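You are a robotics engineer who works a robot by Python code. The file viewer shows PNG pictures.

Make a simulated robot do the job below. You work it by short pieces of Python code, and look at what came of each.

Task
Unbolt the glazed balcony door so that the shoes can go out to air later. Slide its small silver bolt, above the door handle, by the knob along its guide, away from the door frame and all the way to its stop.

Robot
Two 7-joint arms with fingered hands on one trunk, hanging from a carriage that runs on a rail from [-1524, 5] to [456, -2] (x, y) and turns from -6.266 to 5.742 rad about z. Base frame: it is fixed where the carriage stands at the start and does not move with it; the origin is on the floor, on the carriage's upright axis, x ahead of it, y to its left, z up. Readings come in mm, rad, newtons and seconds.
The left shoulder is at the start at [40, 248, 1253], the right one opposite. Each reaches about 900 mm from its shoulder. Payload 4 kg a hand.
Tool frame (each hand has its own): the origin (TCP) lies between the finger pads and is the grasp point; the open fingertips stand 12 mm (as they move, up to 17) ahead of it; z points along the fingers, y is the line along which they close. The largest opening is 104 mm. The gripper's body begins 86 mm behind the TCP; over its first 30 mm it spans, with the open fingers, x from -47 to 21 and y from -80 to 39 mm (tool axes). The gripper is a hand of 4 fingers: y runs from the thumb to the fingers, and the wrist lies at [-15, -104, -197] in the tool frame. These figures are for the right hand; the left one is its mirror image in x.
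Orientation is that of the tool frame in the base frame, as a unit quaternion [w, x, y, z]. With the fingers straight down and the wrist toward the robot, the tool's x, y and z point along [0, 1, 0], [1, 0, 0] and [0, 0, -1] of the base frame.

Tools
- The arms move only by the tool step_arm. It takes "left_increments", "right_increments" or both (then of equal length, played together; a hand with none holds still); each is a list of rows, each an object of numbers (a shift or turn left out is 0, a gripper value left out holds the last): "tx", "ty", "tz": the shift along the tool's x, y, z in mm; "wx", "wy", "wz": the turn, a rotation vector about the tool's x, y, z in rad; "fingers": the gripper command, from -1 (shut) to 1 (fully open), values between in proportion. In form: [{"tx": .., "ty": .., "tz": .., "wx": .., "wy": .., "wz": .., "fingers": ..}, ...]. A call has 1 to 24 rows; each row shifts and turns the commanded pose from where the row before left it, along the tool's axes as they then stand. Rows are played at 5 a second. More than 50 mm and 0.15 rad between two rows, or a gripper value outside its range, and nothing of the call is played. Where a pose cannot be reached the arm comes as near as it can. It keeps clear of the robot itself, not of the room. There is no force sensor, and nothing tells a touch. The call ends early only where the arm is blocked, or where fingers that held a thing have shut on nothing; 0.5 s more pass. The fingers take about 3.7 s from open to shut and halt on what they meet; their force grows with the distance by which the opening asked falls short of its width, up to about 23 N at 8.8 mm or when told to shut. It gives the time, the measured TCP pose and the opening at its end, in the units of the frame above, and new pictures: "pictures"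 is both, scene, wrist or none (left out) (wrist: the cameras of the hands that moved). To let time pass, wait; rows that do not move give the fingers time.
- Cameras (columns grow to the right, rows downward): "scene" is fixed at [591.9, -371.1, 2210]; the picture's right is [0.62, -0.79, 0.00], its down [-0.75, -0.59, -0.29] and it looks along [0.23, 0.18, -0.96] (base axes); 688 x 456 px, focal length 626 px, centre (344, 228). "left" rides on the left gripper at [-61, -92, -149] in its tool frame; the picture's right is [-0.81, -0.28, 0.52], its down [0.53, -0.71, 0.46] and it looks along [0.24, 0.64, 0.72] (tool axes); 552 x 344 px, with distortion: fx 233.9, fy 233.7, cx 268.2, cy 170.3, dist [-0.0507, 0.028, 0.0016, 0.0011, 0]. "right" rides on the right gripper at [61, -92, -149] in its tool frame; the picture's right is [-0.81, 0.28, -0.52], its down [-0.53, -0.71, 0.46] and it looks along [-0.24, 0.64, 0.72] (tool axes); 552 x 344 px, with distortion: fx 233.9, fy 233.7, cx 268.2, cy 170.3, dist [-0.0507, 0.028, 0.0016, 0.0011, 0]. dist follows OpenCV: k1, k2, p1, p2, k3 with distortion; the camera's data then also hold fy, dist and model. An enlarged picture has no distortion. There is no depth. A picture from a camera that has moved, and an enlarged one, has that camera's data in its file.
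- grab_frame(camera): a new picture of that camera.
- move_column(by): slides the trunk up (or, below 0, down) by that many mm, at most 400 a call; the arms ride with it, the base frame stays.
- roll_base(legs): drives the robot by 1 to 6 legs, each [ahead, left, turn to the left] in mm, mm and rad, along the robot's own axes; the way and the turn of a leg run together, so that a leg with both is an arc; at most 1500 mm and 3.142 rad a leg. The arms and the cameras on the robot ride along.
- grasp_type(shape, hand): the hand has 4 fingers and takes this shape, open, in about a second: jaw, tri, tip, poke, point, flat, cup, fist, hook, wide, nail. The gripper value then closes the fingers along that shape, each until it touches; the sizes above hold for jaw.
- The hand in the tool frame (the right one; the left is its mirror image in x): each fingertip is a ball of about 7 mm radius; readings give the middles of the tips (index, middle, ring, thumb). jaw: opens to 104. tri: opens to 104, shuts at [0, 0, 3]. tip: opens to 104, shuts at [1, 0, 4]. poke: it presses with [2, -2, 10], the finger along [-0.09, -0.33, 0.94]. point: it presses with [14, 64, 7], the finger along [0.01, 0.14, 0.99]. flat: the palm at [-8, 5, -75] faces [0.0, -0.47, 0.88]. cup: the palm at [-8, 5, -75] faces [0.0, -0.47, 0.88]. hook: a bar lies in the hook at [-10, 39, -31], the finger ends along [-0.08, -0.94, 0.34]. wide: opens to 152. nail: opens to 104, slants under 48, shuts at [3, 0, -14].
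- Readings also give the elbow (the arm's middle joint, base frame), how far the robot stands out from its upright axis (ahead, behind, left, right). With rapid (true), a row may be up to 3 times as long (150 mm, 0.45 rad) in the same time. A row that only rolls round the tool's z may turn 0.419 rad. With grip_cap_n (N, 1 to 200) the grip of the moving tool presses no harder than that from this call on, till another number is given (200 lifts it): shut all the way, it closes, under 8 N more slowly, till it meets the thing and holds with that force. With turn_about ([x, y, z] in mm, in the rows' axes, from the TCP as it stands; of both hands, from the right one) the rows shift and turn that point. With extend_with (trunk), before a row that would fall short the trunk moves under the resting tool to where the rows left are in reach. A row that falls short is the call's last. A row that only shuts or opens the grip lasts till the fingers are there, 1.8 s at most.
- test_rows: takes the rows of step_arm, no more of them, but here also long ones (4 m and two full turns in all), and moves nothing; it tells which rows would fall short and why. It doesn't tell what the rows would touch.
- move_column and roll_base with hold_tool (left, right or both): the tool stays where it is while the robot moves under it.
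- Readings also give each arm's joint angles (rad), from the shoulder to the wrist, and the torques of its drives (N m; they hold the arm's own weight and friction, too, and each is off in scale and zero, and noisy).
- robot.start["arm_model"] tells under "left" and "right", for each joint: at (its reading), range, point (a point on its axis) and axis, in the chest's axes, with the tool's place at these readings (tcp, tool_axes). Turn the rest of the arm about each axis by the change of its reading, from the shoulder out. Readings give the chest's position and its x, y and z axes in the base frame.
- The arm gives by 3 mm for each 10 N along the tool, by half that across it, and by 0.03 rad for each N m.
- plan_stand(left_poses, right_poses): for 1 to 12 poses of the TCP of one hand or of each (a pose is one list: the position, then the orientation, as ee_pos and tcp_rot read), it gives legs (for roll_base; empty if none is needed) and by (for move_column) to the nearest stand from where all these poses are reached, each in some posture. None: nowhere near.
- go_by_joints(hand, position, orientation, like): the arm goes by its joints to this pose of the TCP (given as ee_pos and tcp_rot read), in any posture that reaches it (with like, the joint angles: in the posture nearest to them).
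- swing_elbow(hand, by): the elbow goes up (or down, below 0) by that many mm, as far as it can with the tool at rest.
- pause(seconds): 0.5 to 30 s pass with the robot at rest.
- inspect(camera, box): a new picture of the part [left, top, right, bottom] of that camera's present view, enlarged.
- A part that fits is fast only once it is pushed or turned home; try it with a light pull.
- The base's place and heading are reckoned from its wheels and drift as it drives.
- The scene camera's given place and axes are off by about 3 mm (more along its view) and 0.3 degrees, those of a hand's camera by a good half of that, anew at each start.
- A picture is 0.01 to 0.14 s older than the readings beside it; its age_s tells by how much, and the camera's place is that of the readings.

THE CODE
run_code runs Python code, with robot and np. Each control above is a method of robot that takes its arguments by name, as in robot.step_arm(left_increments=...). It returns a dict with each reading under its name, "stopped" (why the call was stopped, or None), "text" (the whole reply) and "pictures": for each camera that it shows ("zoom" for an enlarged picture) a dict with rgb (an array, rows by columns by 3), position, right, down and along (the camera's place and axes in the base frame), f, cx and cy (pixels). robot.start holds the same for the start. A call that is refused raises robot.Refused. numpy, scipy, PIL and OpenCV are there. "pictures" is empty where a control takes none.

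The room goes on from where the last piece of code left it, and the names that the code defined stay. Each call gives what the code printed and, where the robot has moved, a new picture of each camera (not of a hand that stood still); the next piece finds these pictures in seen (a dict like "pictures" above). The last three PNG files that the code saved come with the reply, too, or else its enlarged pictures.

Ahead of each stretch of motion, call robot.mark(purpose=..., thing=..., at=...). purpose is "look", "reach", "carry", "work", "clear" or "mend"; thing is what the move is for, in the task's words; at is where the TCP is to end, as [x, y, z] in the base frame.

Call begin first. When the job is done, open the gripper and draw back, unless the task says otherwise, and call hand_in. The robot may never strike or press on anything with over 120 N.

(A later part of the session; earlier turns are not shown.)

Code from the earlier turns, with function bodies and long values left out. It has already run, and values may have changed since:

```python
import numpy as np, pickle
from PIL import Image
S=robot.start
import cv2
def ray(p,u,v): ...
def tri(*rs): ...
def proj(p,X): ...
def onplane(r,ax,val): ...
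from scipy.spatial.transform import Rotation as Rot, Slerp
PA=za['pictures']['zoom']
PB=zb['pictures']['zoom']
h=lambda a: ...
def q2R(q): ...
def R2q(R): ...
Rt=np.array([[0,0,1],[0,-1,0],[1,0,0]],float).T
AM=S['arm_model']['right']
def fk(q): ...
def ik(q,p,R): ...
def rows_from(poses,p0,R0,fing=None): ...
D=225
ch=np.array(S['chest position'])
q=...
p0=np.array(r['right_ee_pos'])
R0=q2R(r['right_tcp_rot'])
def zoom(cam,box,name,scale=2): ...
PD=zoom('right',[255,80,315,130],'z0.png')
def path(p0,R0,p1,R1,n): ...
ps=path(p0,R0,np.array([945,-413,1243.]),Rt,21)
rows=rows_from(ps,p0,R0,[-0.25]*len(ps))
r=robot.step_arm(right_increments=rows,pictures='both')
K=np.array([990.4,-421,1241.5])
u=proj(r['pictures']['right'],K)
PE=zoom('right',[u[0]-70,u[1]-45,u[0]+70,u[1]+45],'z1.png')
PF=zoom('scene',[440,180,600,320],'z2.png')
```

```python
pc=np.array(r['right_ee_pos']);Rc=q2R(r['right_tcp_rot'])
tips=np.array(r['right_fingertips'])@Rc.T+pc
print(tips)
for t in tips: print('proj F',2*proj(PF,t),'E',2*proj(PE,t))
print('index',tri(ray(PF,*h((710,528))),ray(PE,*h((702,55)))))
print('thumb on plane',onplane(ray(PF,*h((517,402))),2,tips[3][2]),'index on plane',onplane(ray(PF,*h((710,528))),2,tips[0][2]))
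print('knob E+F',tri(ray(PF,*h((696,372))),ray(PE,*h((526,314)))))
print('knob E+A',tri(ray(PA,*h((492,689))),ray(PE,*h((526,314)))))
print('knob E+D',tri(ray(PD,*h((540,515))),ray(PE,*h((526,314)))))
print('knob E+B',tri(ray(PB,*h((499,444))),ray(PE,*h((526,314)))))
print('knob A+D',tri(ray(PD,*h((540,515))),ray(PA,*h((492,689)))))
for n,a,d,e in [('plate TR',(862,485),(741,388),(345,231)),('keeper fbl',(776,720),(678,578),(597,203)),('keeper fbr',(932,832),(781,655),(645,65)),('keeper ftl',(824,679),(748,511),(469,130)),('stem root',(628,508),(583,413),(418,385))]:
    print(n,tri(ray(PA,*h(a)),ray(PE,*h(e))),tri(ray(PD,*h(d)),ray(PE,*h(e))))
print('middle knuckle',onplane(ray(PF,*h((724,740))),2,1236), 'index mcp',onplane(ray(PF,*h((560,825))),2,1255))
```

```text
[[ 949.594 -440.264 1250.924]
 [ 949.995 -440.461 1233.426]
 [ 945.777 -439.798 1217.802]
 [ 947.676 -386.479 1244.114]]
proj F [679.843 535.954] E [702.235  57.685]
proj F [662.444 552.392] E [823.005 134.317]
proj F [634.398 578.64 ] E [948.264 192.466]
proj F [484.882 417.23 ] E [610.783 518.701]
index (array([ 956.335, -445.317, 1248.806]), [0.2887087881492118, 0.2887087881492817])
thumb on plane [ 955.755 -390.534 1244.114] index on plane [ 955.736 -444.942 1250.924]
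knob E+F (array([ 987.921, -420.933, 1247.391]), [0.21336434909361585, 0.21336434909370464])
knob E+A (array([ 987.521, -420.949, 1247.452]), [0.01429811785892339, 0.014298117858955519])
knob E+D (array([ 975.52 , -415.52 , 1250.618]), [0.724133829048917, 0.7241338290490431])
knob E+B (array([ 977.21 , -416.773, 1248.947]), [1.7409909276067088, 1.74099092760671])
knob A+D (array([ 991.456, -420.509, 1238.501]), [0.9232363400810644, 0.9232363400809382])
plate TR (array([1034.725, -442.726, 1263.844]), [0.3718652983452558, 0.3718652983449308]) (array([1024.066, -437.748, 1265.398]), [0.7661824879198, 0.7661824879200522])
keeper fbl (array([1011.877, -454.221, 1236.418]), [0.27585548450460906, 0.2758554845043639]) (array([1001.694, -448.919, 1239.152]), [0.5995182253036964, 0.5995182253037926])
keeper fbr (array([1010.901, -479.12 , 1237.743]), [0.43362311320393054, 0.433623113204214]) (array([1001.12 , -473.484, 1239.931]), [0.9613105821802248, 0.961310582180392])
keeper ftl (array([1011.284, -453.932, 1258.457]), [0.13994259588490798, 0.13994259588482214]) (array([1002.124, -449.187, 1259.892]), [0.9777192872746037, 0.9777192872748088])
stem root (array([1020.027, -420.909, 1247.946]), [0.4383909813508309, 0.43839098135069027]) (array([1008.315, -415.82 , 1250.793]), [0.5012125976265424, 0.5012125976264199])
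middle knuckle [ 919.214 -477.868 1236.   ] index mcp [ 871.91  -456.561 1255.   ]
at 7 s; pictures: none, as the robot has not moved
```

```python
off=np.array([7.0,-4.4,0])
def sray(p,u,v):
    o,d=ray(p,u,v);return o-off,d
Ke,e=tri(sray(PF,*h((696,372))),ray(PE,*h((526,314))));print(Ke,e)
G=Ke+np.array([4.5,0,1.8])
robot.mark(purpose='reach',thing='knob of the silver bolt',at=G.tolist())
ps=[]
for s,t in [(0.12,0.25),(0.35,0.6),(0.62,0.88),(0.86,1),(1,1)]:
    d=G-pc;ps.append((pc+np.array([d[0]*s,d[1]*t,d[2]*t]),Rc))
r=robot.step_arm(right_increments=rows_from(ps,pc,Rc,[-0.38]*5),pictures='both')
print(r['text'])
u=proj(r['pictures']['right'],Ke);print(u)
PE2=zoom('right',[u[0]-70,u[1]-45,u[0]+70,u[1]+45],'z1.png')
PF2=zoom('scene',[470,185,590,285],'z2.png')
```

```text
[ 979.776 -416.561 1249.924] [0.39987834902869096, 0.3998783490287068]
time: 8.6
left_ee_pos: [870.7, 58.1, 1427.6]
left_tcp_rot: [0.0, 0.708, 0.706, 0.001]
left_width: 103.5
left_shape: jaw
left_fingertips: [[-6.1, 57.7, 3.2], [10.6, 58.6, 4.4], [27.9, 59.2, 0.2], [0.2, -58.8, 2.3]]
left_joint angles: [1.843, -0.052, -0.572, 0.81, 0.543, -1.901, 0.469]
left_joint torques: [20.65, -0.86, 6.25, 4.25, -0.39, 0.64, 0.11]
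left_elbow: [571.6, 211.1, 1365.1]
right_ee_pos: [983.7, -416.3, 1251.3]
right_tcp_rot: [-0.003, 0.705, 0.003, 0.709]
right_width: 32.0
right_shape: jaw
right_fingertips: [[5.9, 23.4, 4.3], [-11.6, 23.0, 3.9], [-27.1, 24.0, 0.0], [0.3, -23.1, 3.0]]
right_joint angles: [0.768, 0.506, -0.335, 1.566, -0.506, -1.08, 2.491]
right_joint torques: [18.85, 4.52, 4.77, 5.68, -0.65, 0.73, 0.05]
right_elbow: [487.6, -397.5, 1067.6]
right joints allow a turn about the tool's z of: [3.665, -2.793]
trunk travel left (down, up): [-375.0, 388.0]
robot x, y, heading: [226.1, -3.0, -0.005]
stands out: [772.0, 94.0, 312.0, 474.0]
chest position: [226.8, -0.9, 1253.8]
chest axes: [[1.0, -0.0017, 0.0], [0.0017, 1.0, 0.0], [0.0, 0.0, 1.0]]
[268.065 214.074]
at 9 s; pictures: scene, right, z1.png, z2.png
```

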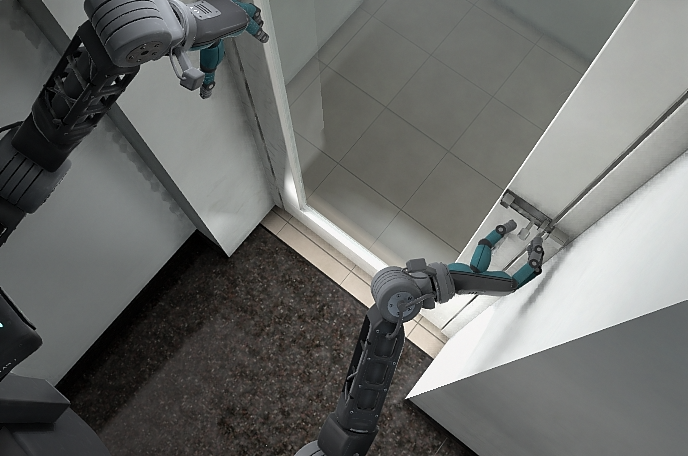

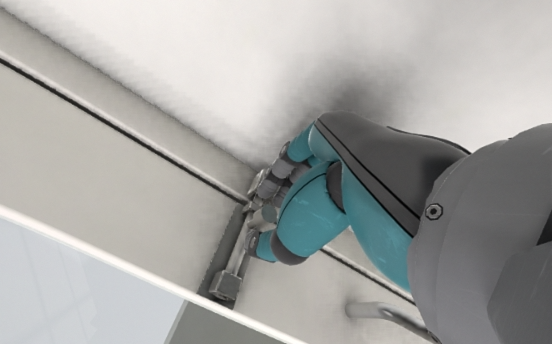

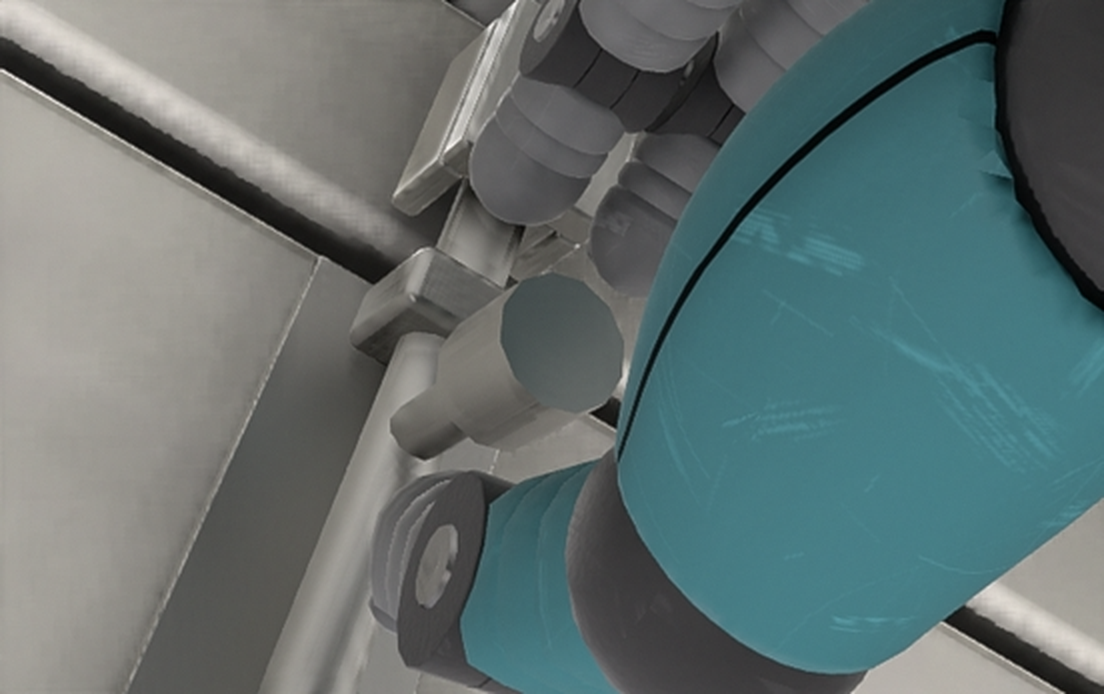

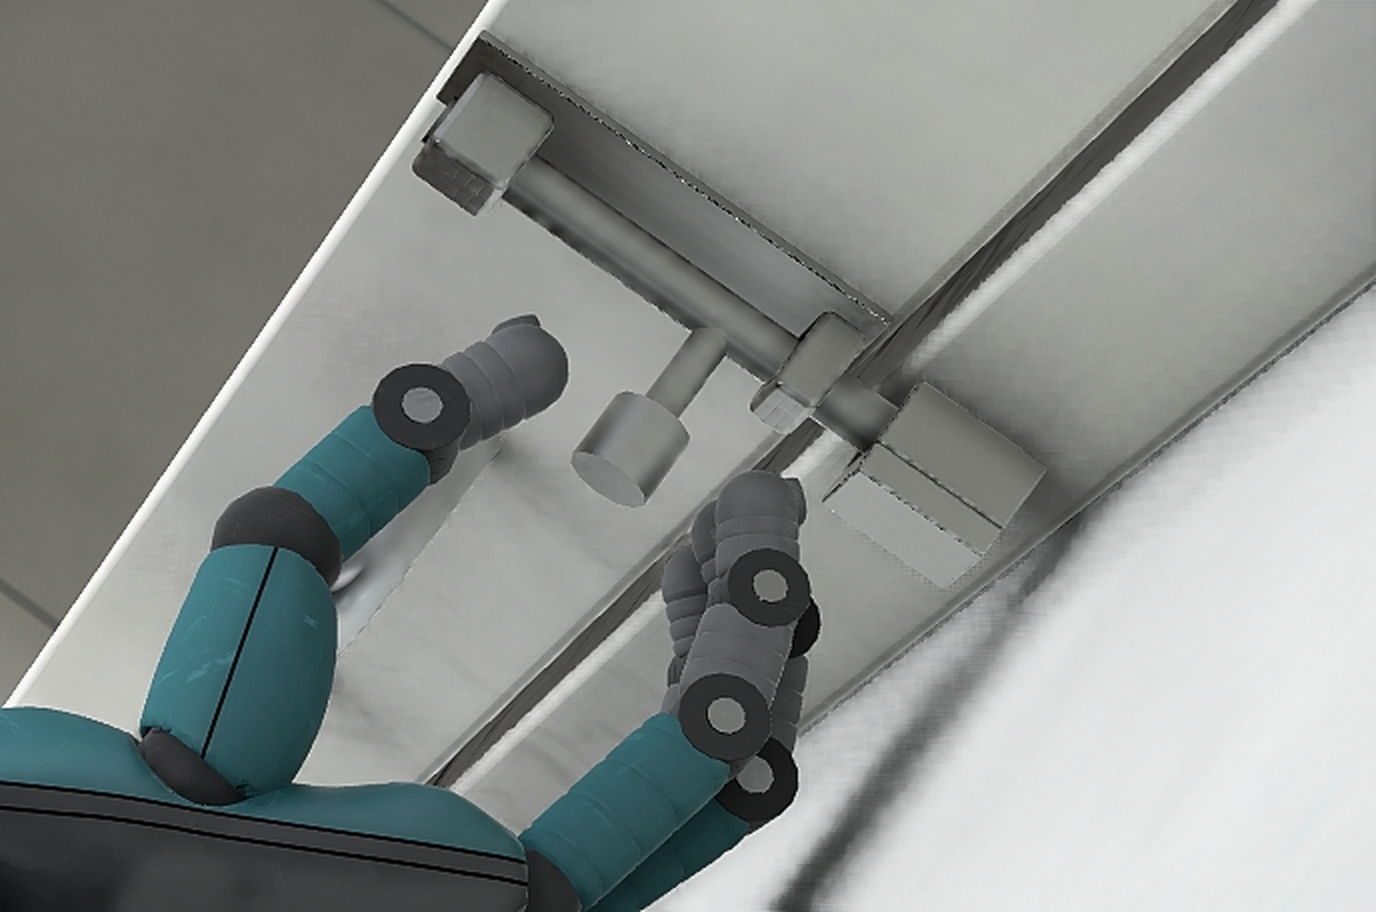

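```python
pc=np.array(r['right_ee_pos']);Rc=q2R(r['right_tcp_rot'])
K2,e=tri(sray(PF2,*h((609,478))),ray(PE2,*h((562,342))));print(K2,e,Rc.T@(K2-pc))
r_free=r
def show(r):
    for k in ['stopped','time','right_ee_pos','right_tcp_rot','right_width','right_fingertips','right_joint angles','right_joint torques']: print(k,r[k])
r=robot.step_arm(right_increments=[{'fingers':-1}],pictures='both');show(r)
PE3=zoom('right',[198,169,338,259],'z1.png')
PF3=zoom('scene',[470,185,590,285],'z2.png')
```

```text
[ 979.747 -416.927 1249.26 ] [0.3441063541970312, 0.3441063541967885] [-2.018  0.593 -3.969]
stopped None
time 10.6
right_ee_pos [983.2, -416.1, 1251.7]
right_tcp_rot [-0.003, 0.705, 0.003, 0.709]
right_width 4.2
right_fingertips [[6.5, 6.9, 4.8], [-10.7, 8.3, 4.5], [-26.1, 1.9, 1.3], [-0.3, -12.0, 1.4]]
right_joint angles [0.768, 0.504, -0.335, 1.566, -0.508, -1.08, 2.492]
right_joint torques [17.25, 5.49, 4.5, 5.12, -0.41, 0.31, -0.09]
at 11 s; pictures: scene, right, z1.png, z2.png
```

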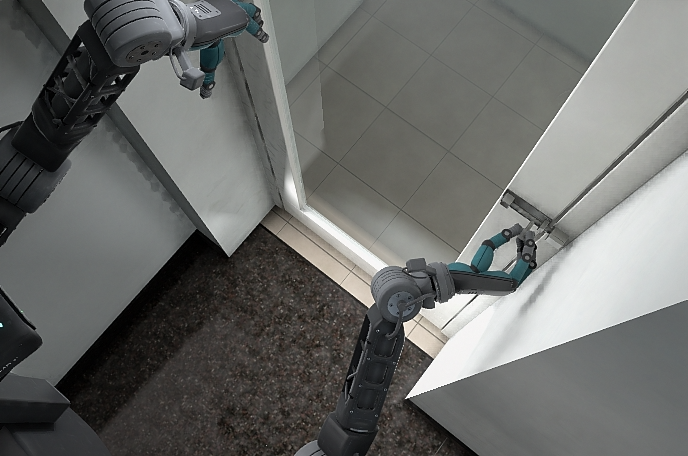

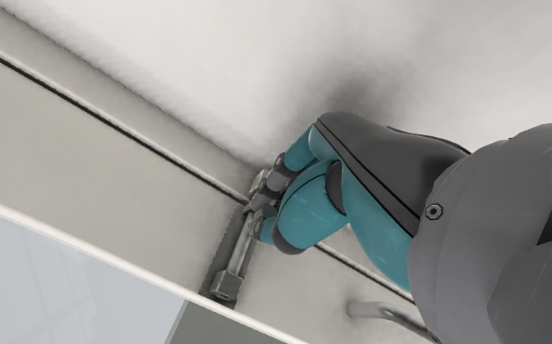

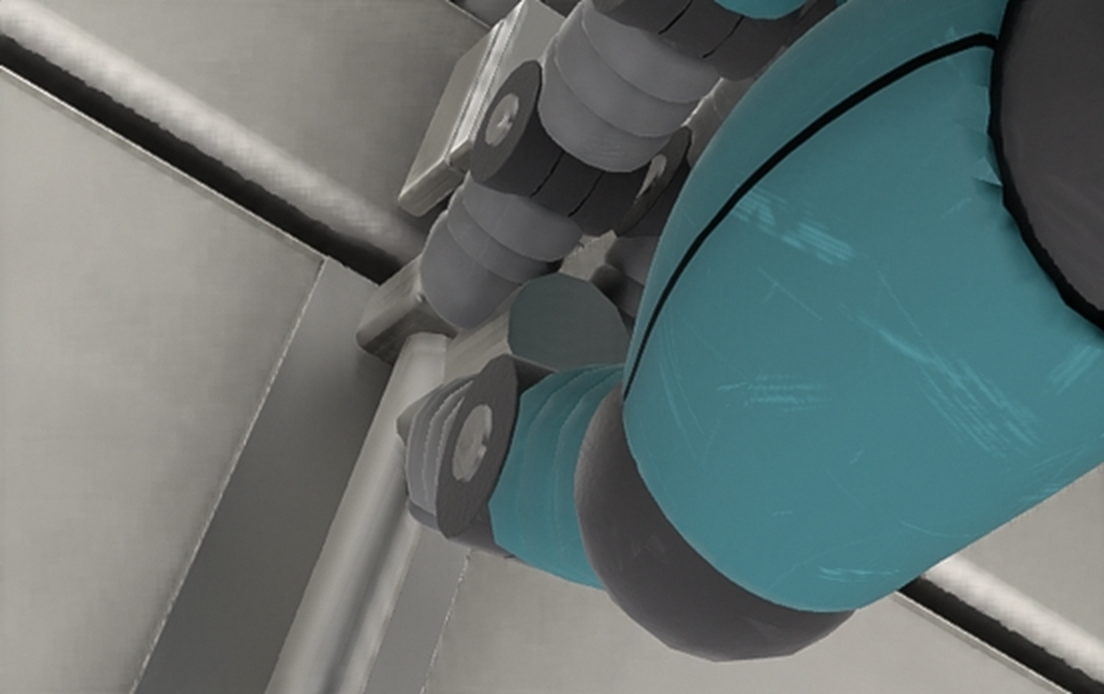

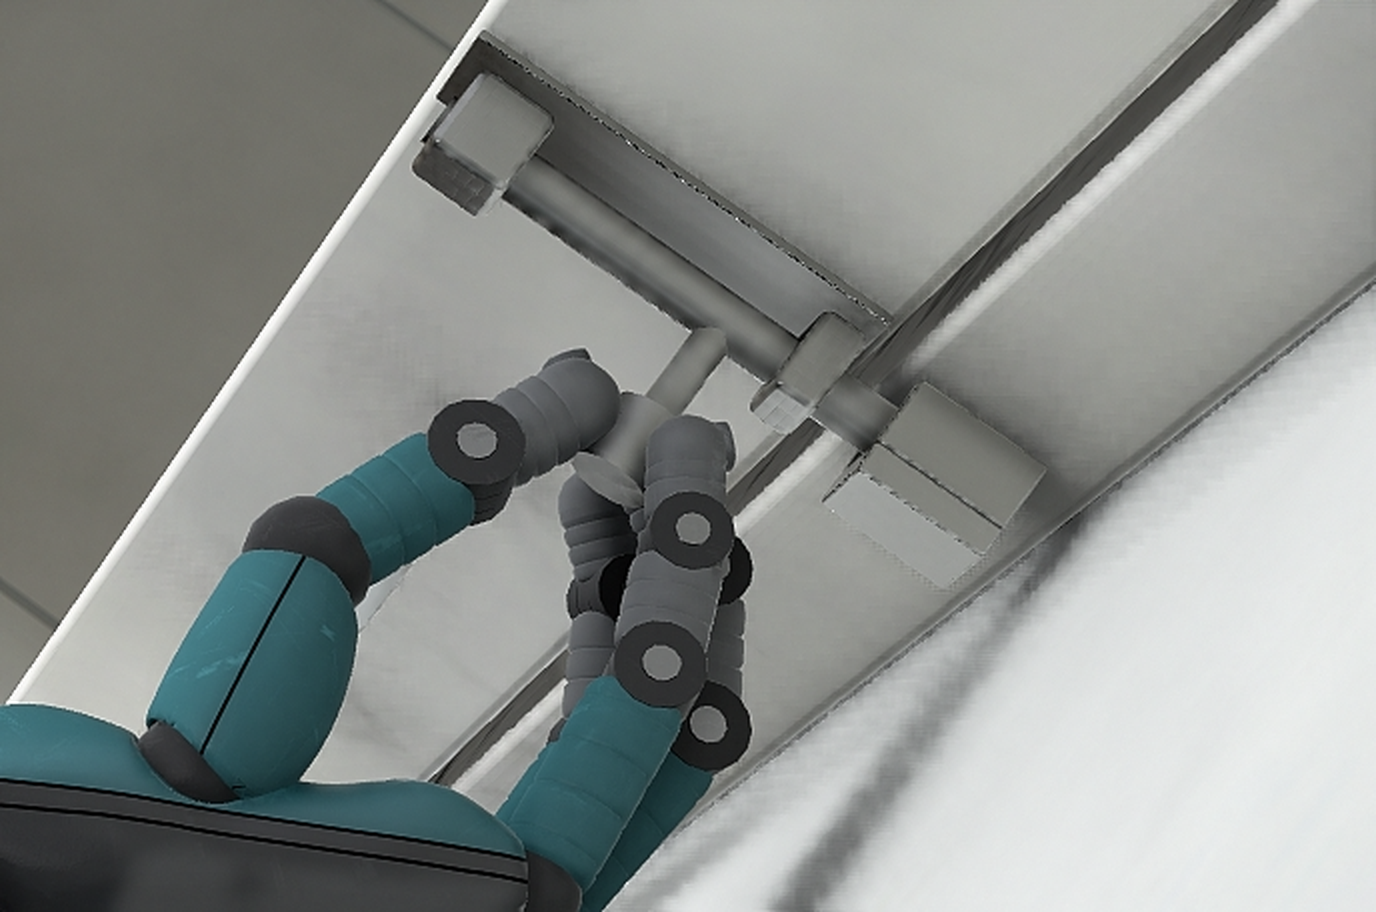

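```python
a=onplane(ray(PA,*h((326,103))),2,1262);b=onplane(ray(PA,*h((862,485))),2,1262)
dirn=(a-b)/np.linalg.norm(a-b);print(dirn)
pg=np.array(r['right_ee_pos']);Rg=q2R(r['right_tcp_rot'])
def slide(steps):
    rows=[dict(zip(['tx','ty','tz'],map(float,Rg.T@(dirn*s)))) for s in steps]
    return robot.step_arm(right_increments=rows,pictures='both')
robot.mark(purpose='work',thing='knob of the silver bolt',at=(pg+dirn*38).tolist())
r=slide([2,4,5,5,5,4,3]);show(r)
PE4=zoom('right',[178,159,338,279],'z1.png')
PF4=zoom('scene',[470,170,590,270],'z2.png')
```

```text
[0.014 1.    0.   ]
stopped None
time 12.5
right_ee_pos [984.8, -390.7, 1257.5]
right_tcp_rot [-0.002, 0.704, -0.002, 0.71]
right_width 0.1
right_fingertips [[5.9, -0.3, 2.9], [-3.4, 13.6, 6.7], [-27.1, -0.3, 0.4], [0.8, -7.4, 2.1]]
right_joint angles [0.791, 0.466, -0.372, 1.573, -0.545, -1.136, 2.503]
right_joint torques [11.68, 2.06, 1.72, 2.57, 0.9, 0.07, -0.33]
at 13 s; pictures: scene, right, z1.png, z2.png
```

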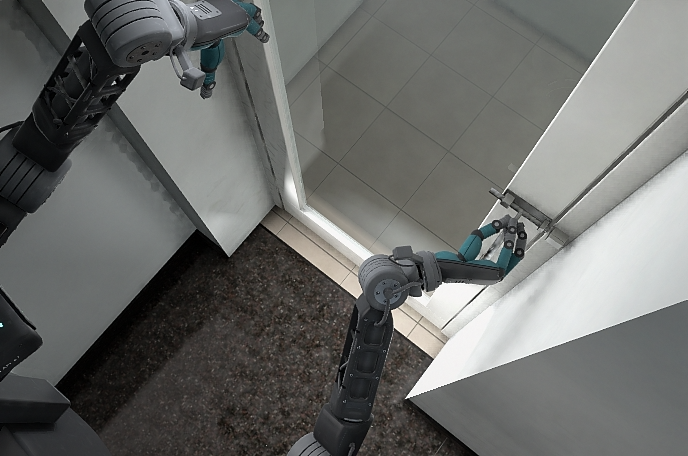

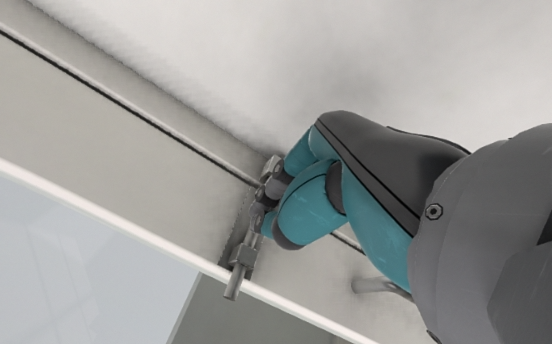

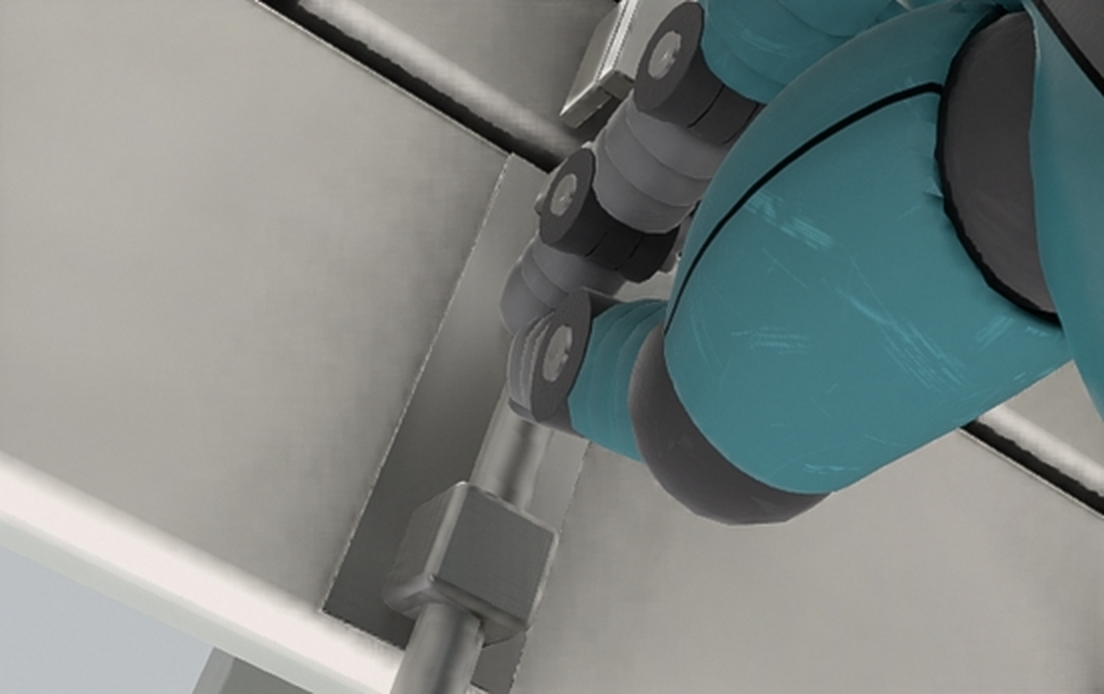

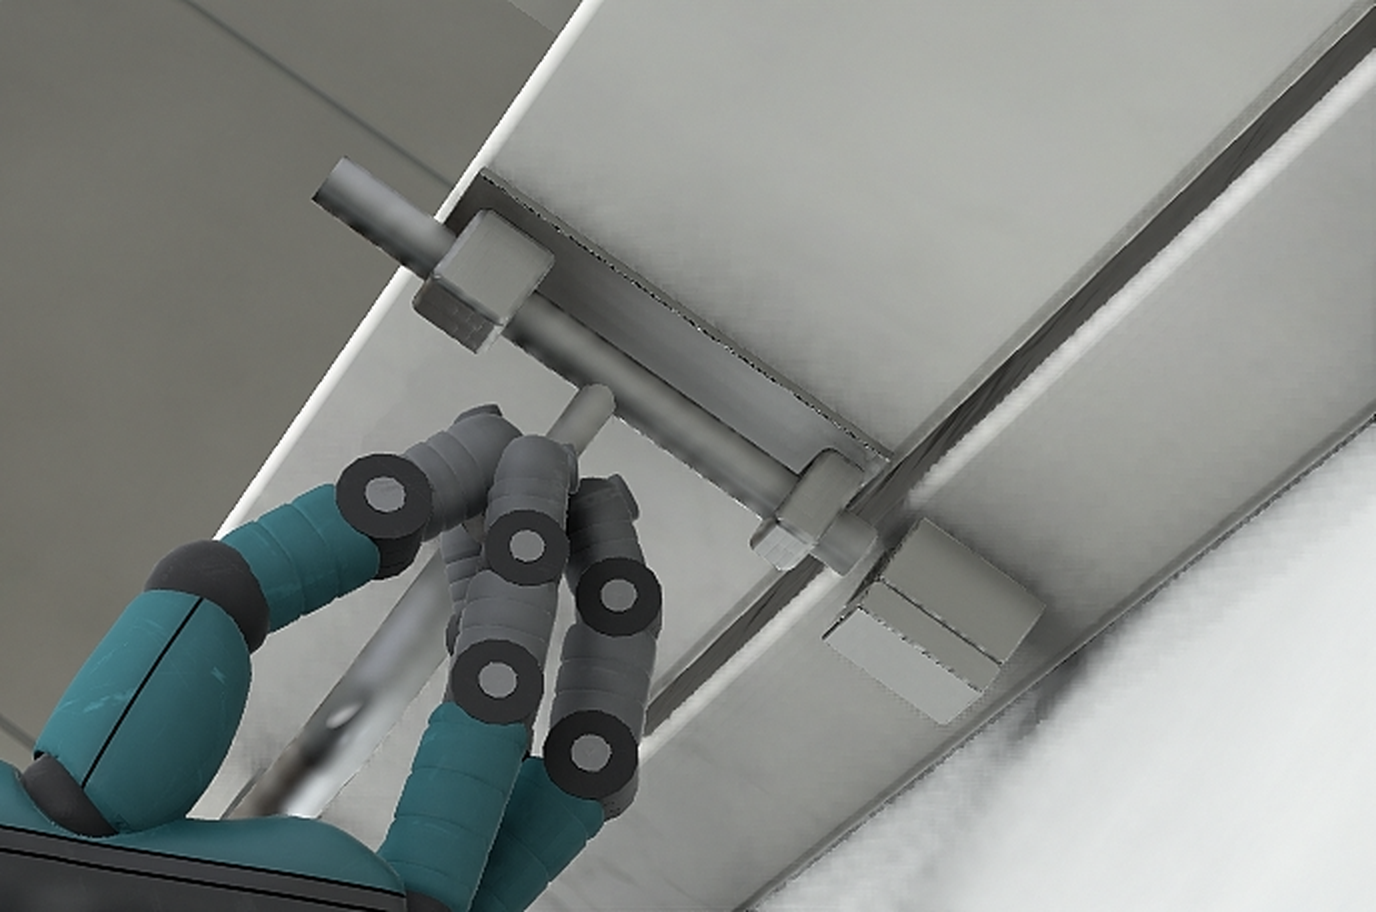

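```python
def force(r,r0):
    q=np.array(r['right_joint angles']);p0,_,_=fk(q);J=np.zeros((3,7))
    for j in range(7):
        d=q.copy();d[j]+=1e-4;J[:,j]=(fk(d)[0]-p0)/1e-4/1000
    dt=np.array(r['right_joint torques'])-np.array(r0['right_joint torques'])
    W=np.diag(1/np.array([1.2,1.2,.6,.6,.15,.15,.1]))
    F=np.linalg.lstsq(W@J.T,W@dt,rcond=None)[0];return F,dt-J.T@F
print('force by the hand',force(r,r_free))
print('stem before',onplane(ray(PF3,*h((708,342))),2,1246),'now',onplane(ray(PF4,*h((597,398))),2,1246))
print('tail',onplane(ray(PF4,*h((329,178))),2,1246),'tip',onplane(ray(PF4,*h((862,553))),2,1246),'keeper',onplane(ray(PF4,*h((823,637))),2,1235))
PG=zoom('scene',[480,178,580,254],'z0.png')
PH=zoom('right',[205,190,305,305],'z1.png')
PI=zoom('scene',[520,205,575,250],'z2.png')
print(r['text'])
```

```text
force by the hand (array([ 1.317,  2.337, -8.825]), array([-0.837, -0.276,  0.185,  0.028, -0.032,  0.03 , -0.029]))
stem before [1020.146 -421.167 1246.   ] now [1020.633 -397.385 1246.   ]
tail [1025.786 -336.405 1246.   ] tip [1025.372 -450.045 1246.   ] keeper [1012.861 -453.944 1235.   ]
time: 12.5
left_ee_pos: [871.9, 57.2, 1427.5]
left_tcp_rot: [0.0, 0.708, 0.706, 0.001]
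left_width: 103.5
left_shape: jaw
left_fingertips: [[-6.1, 57.7, 3.2], [10.6, 58.6, 4.4], [27.9, 59.2, 0.2], [0.2, -58.8, 2.3]]
left_joint angles: [1.841, -0.052, -0.572, 0.813, 0.543, -1.901, 0.471]
left_joint torques: [20.74, -1.01, 6.14, 4.24, -0.39, 0.61, 0.11]
left_elbow: [572.6, 212.8, 1363.1]
right_ee_pos: [984.8, -390.7, 1257.5]
right_tcp_rot: [-0.002, 0.704, -0.002, 0.71]
right_width: 0.1
right_shape: jaw
right_fingertips: [[5.9, -0.3, 2.9], [-3.4, 13.6, 6.7], [-27.1, -0.3, 0.4], [0.8, -7.4, 2.1]]
right_joint angles: [0.791, 0.466, -0.372, 1.573, -0.545, -1.136, 2.503]
right_joint torques: [11.68, 2.06, 1.72, 2.57, 0.9, 0.07, -0.33]
right_elbow: [494.4, -381.4, 1067.5]
right joints allow a turn about the tool's z of: [3.665, -3.665]
trunk travel left (down, up): [-375.0, 388.0]
robot x, y, heading: [226.1, -3.0, -0.005]
stands out: [776.0, 94.0, 311.0, 461.0]
chest position: [227.5, -1.7, 1253.8]
chest axes: [[1.0, -0.0017, 0.0005], [0.0017, 1.0, -0.0006], [-0.0005, 0.0006, 1.0]]
at 13 s; pictures: z0.png, z1.png, z2.png
```

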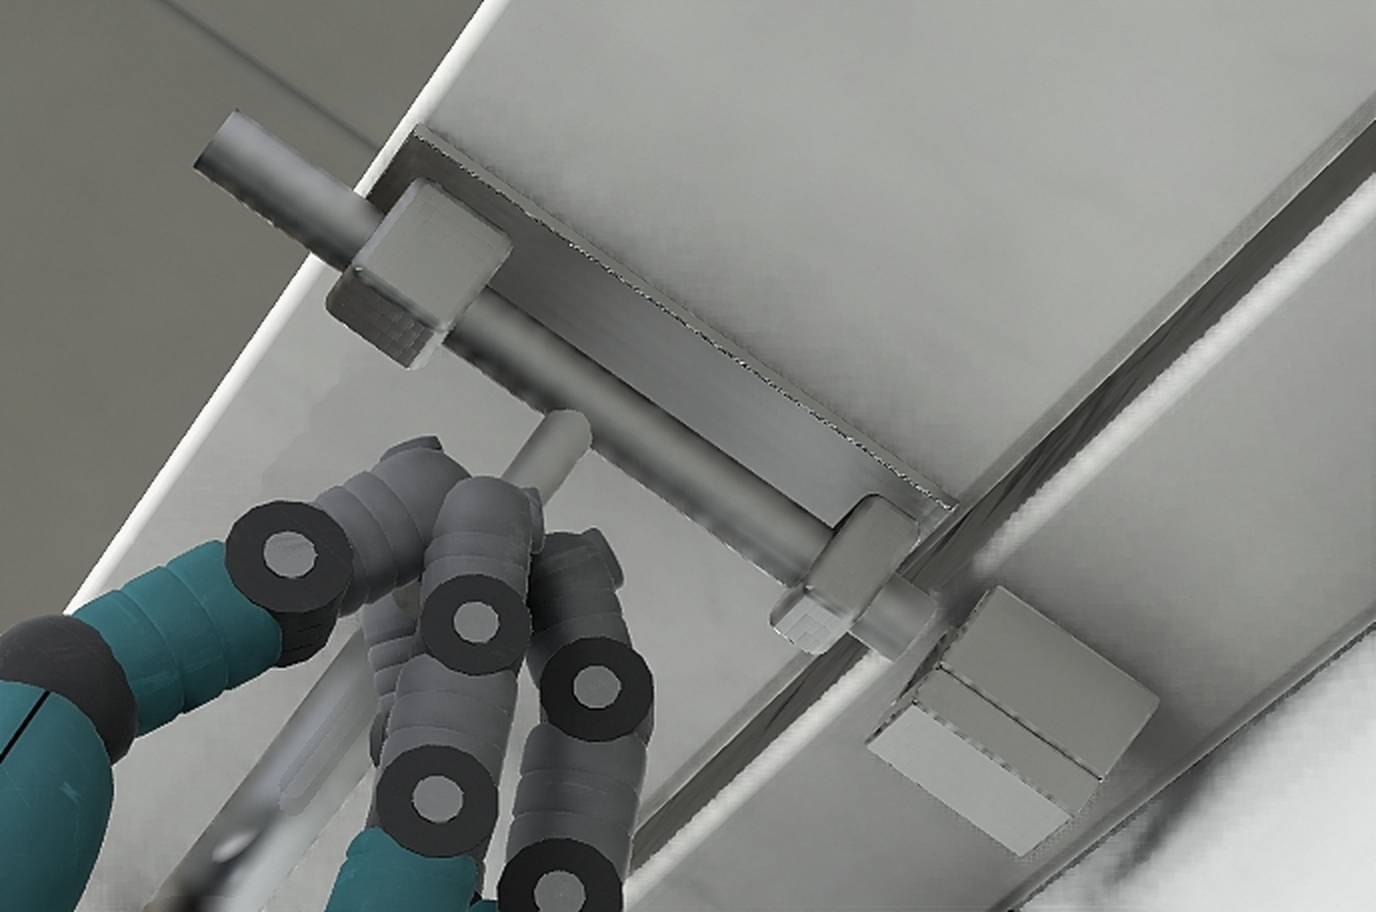

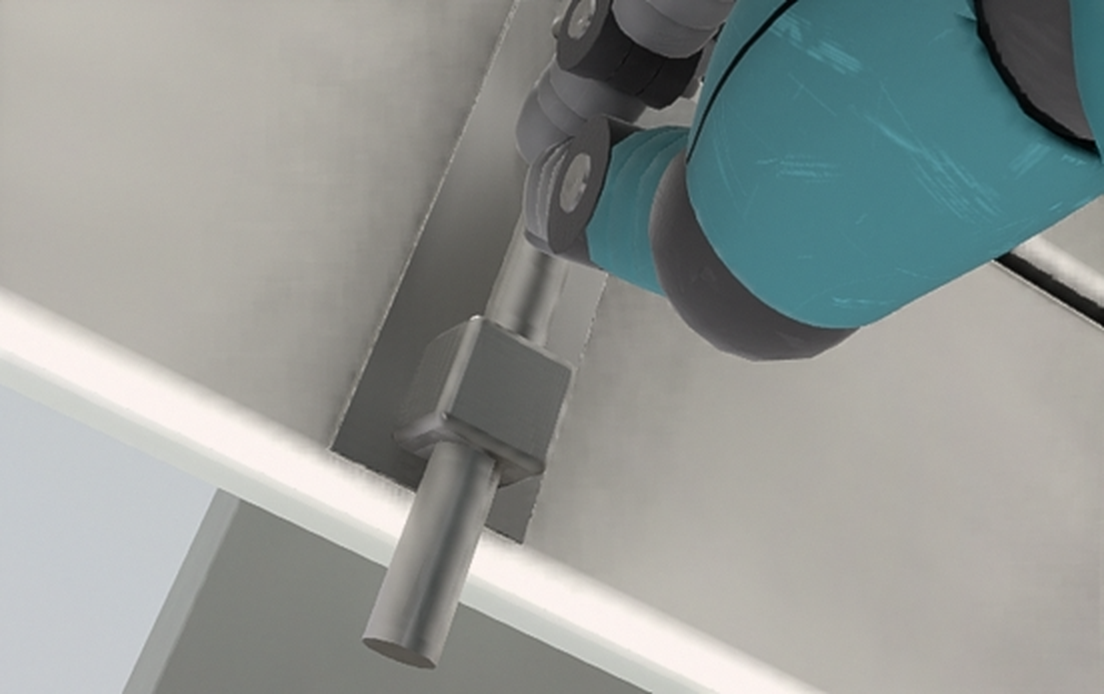

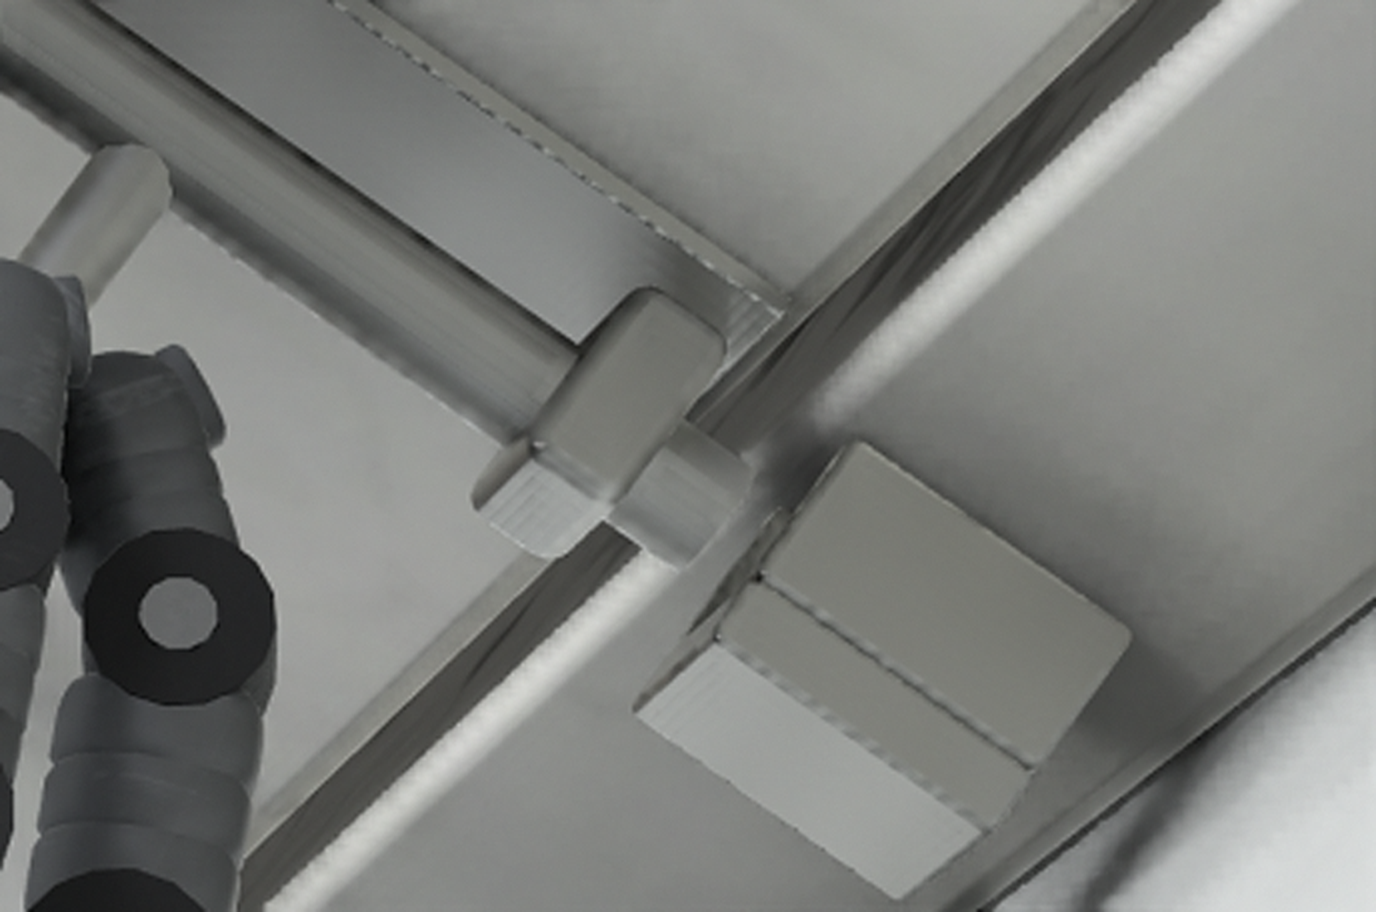

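```python
r=slide([2,3,3,3,2]);show(r)
print('force by the hand',force(r,r_free))
PG2=zoom('scene',[480,178,580,254],'z0.png')
PH2=zoom('right',[205,190,305,305],'z1.png')
```

```text
stopped None
time 14.1
right_ee_pos [984.2, -378.4, 1255.8]
right_tcp_rot [0.0, 0.704, -0.002, 0.71]
right_width 0.1
right_fingertips [[6.3, 1.2, 4.0], [-15.1, 10.3, 6.6], [-27.1, -0.3, 0.4], [1.7, -7.4, 2.6]]
right_joint angles [0.792, 0.443, -0.384, 1.576, -0.567, -1.152, 2.503]
right_joint torques [13.14, 1.14, 0.78, 3.54, 0.93, 0.39, -0.3]
force by the hand (array([-0.219,  4.576, -8.095]), array([ 0.096, -0.349, -0.09 , -0.116, -0.034, -0.003, -0.011]))
at 14 s; pictures: scene, right, z0.png, z1.png
```

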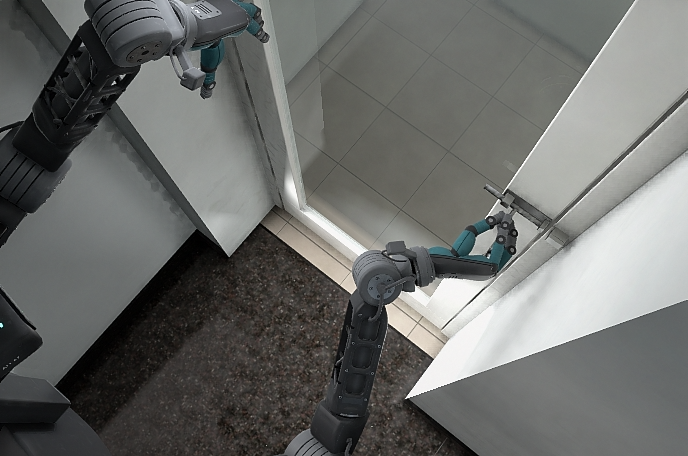

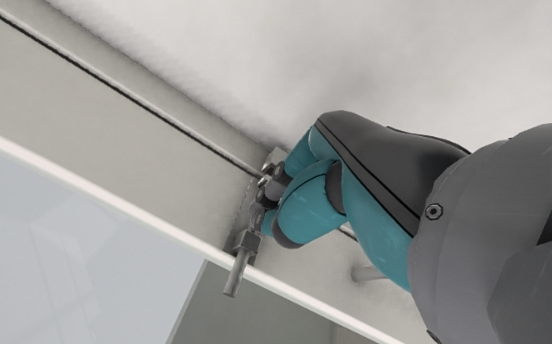

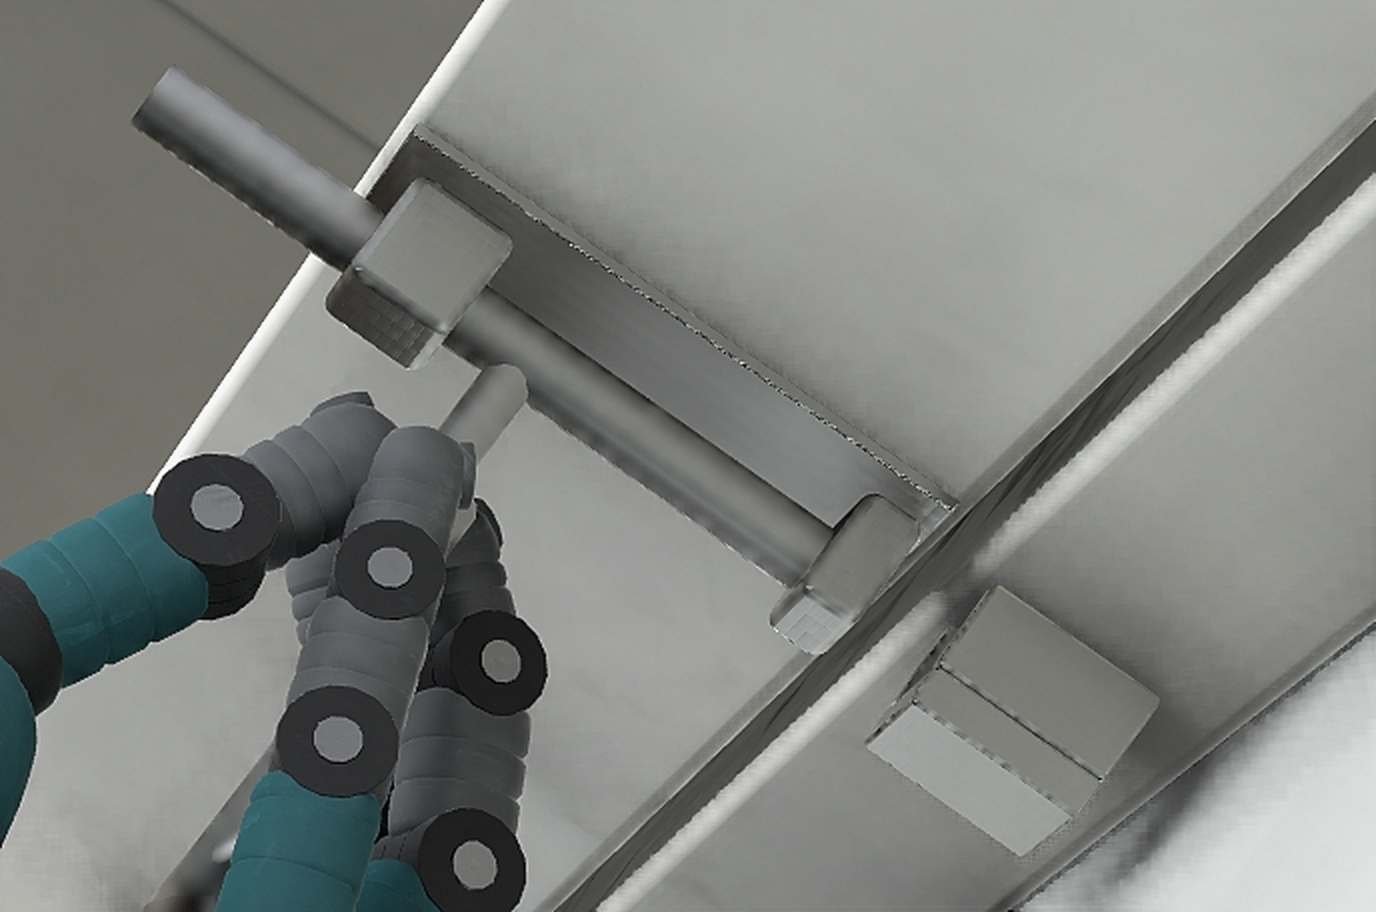

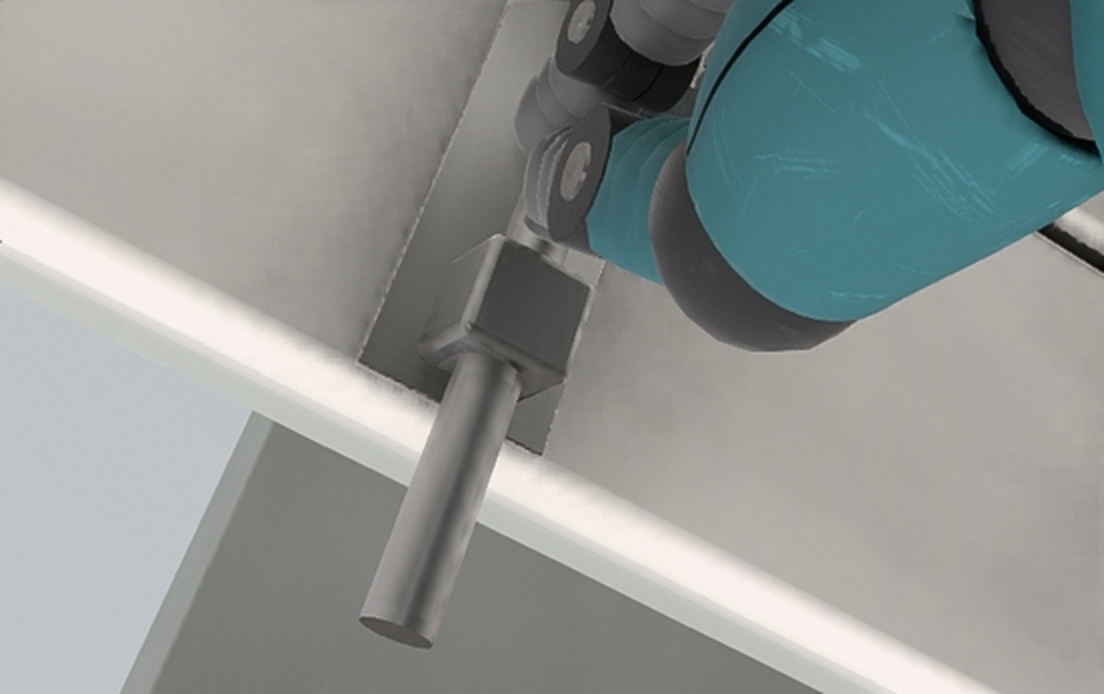

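```python
print('tail before',onplane(ray(PG,*h((215,138))),2,1246),onplane(ray(PG2,*h((153,95))),2,1246))
r=slide([2,2,1]);show(r)
print('force by the hand',force(r,r_free))
PG3=zoom('scene',[480,178,580,254],'z0.png')
PH3=zoom('right',[205,190,305,305],'z1.png')
def tail(p):
    g=cv2.cvtColor(p['rgb'],cv2.COLOR_RGB2GRAY);t=cv2.cvtColor(PG2['rgb'],cv2.COLOR_RGB2GRAY)[25:75,58:105]
    m=cv2.matchTemplate(g[:160,:200],t,cv2.TM_CCOEFF_NORMED);return cv2.minMaxLoc(m)[1::2]
print(tail(PG),tail(PG2),tail(PG3))
```

```text
tail before [1025.745 -336.315 1246.   ] [1025.708 -326.094 1246.   ]
stopped None
time 14.9
right_ee_pos [983.8, -378.3, 1254.4]
right_tcp_rot [0.002, 0.707, -0.004, 0.707]
right_width 0.1
right_fingertips [[6.3, 1.2, 4.0], [-13.2, 11.1, 7.0], [-27.1, -0.3, 0.4], [1.8, -5.9, 2.0]]
right_joint angles [0.794, 0.436, -0.384, 1.574, -0.571, -1.162, 2.501]
right_joint torques [14.7, -1.69, -1.24, 5.44, 0.94, 1.48, -0.26]
force by the hand (array([-0.384,  9.426, -5.687]), array([-0.071, -0.927, -0.481, -0.49 , -0.14 ,  0.004,  0.001]))
(0.9695418477058411, (89, 47)) (0.9999994039535522, (58, 25)) (0.9992271065711975, (58, 25))
at 15 s; pictures: scene, z0.png, z1.png
```

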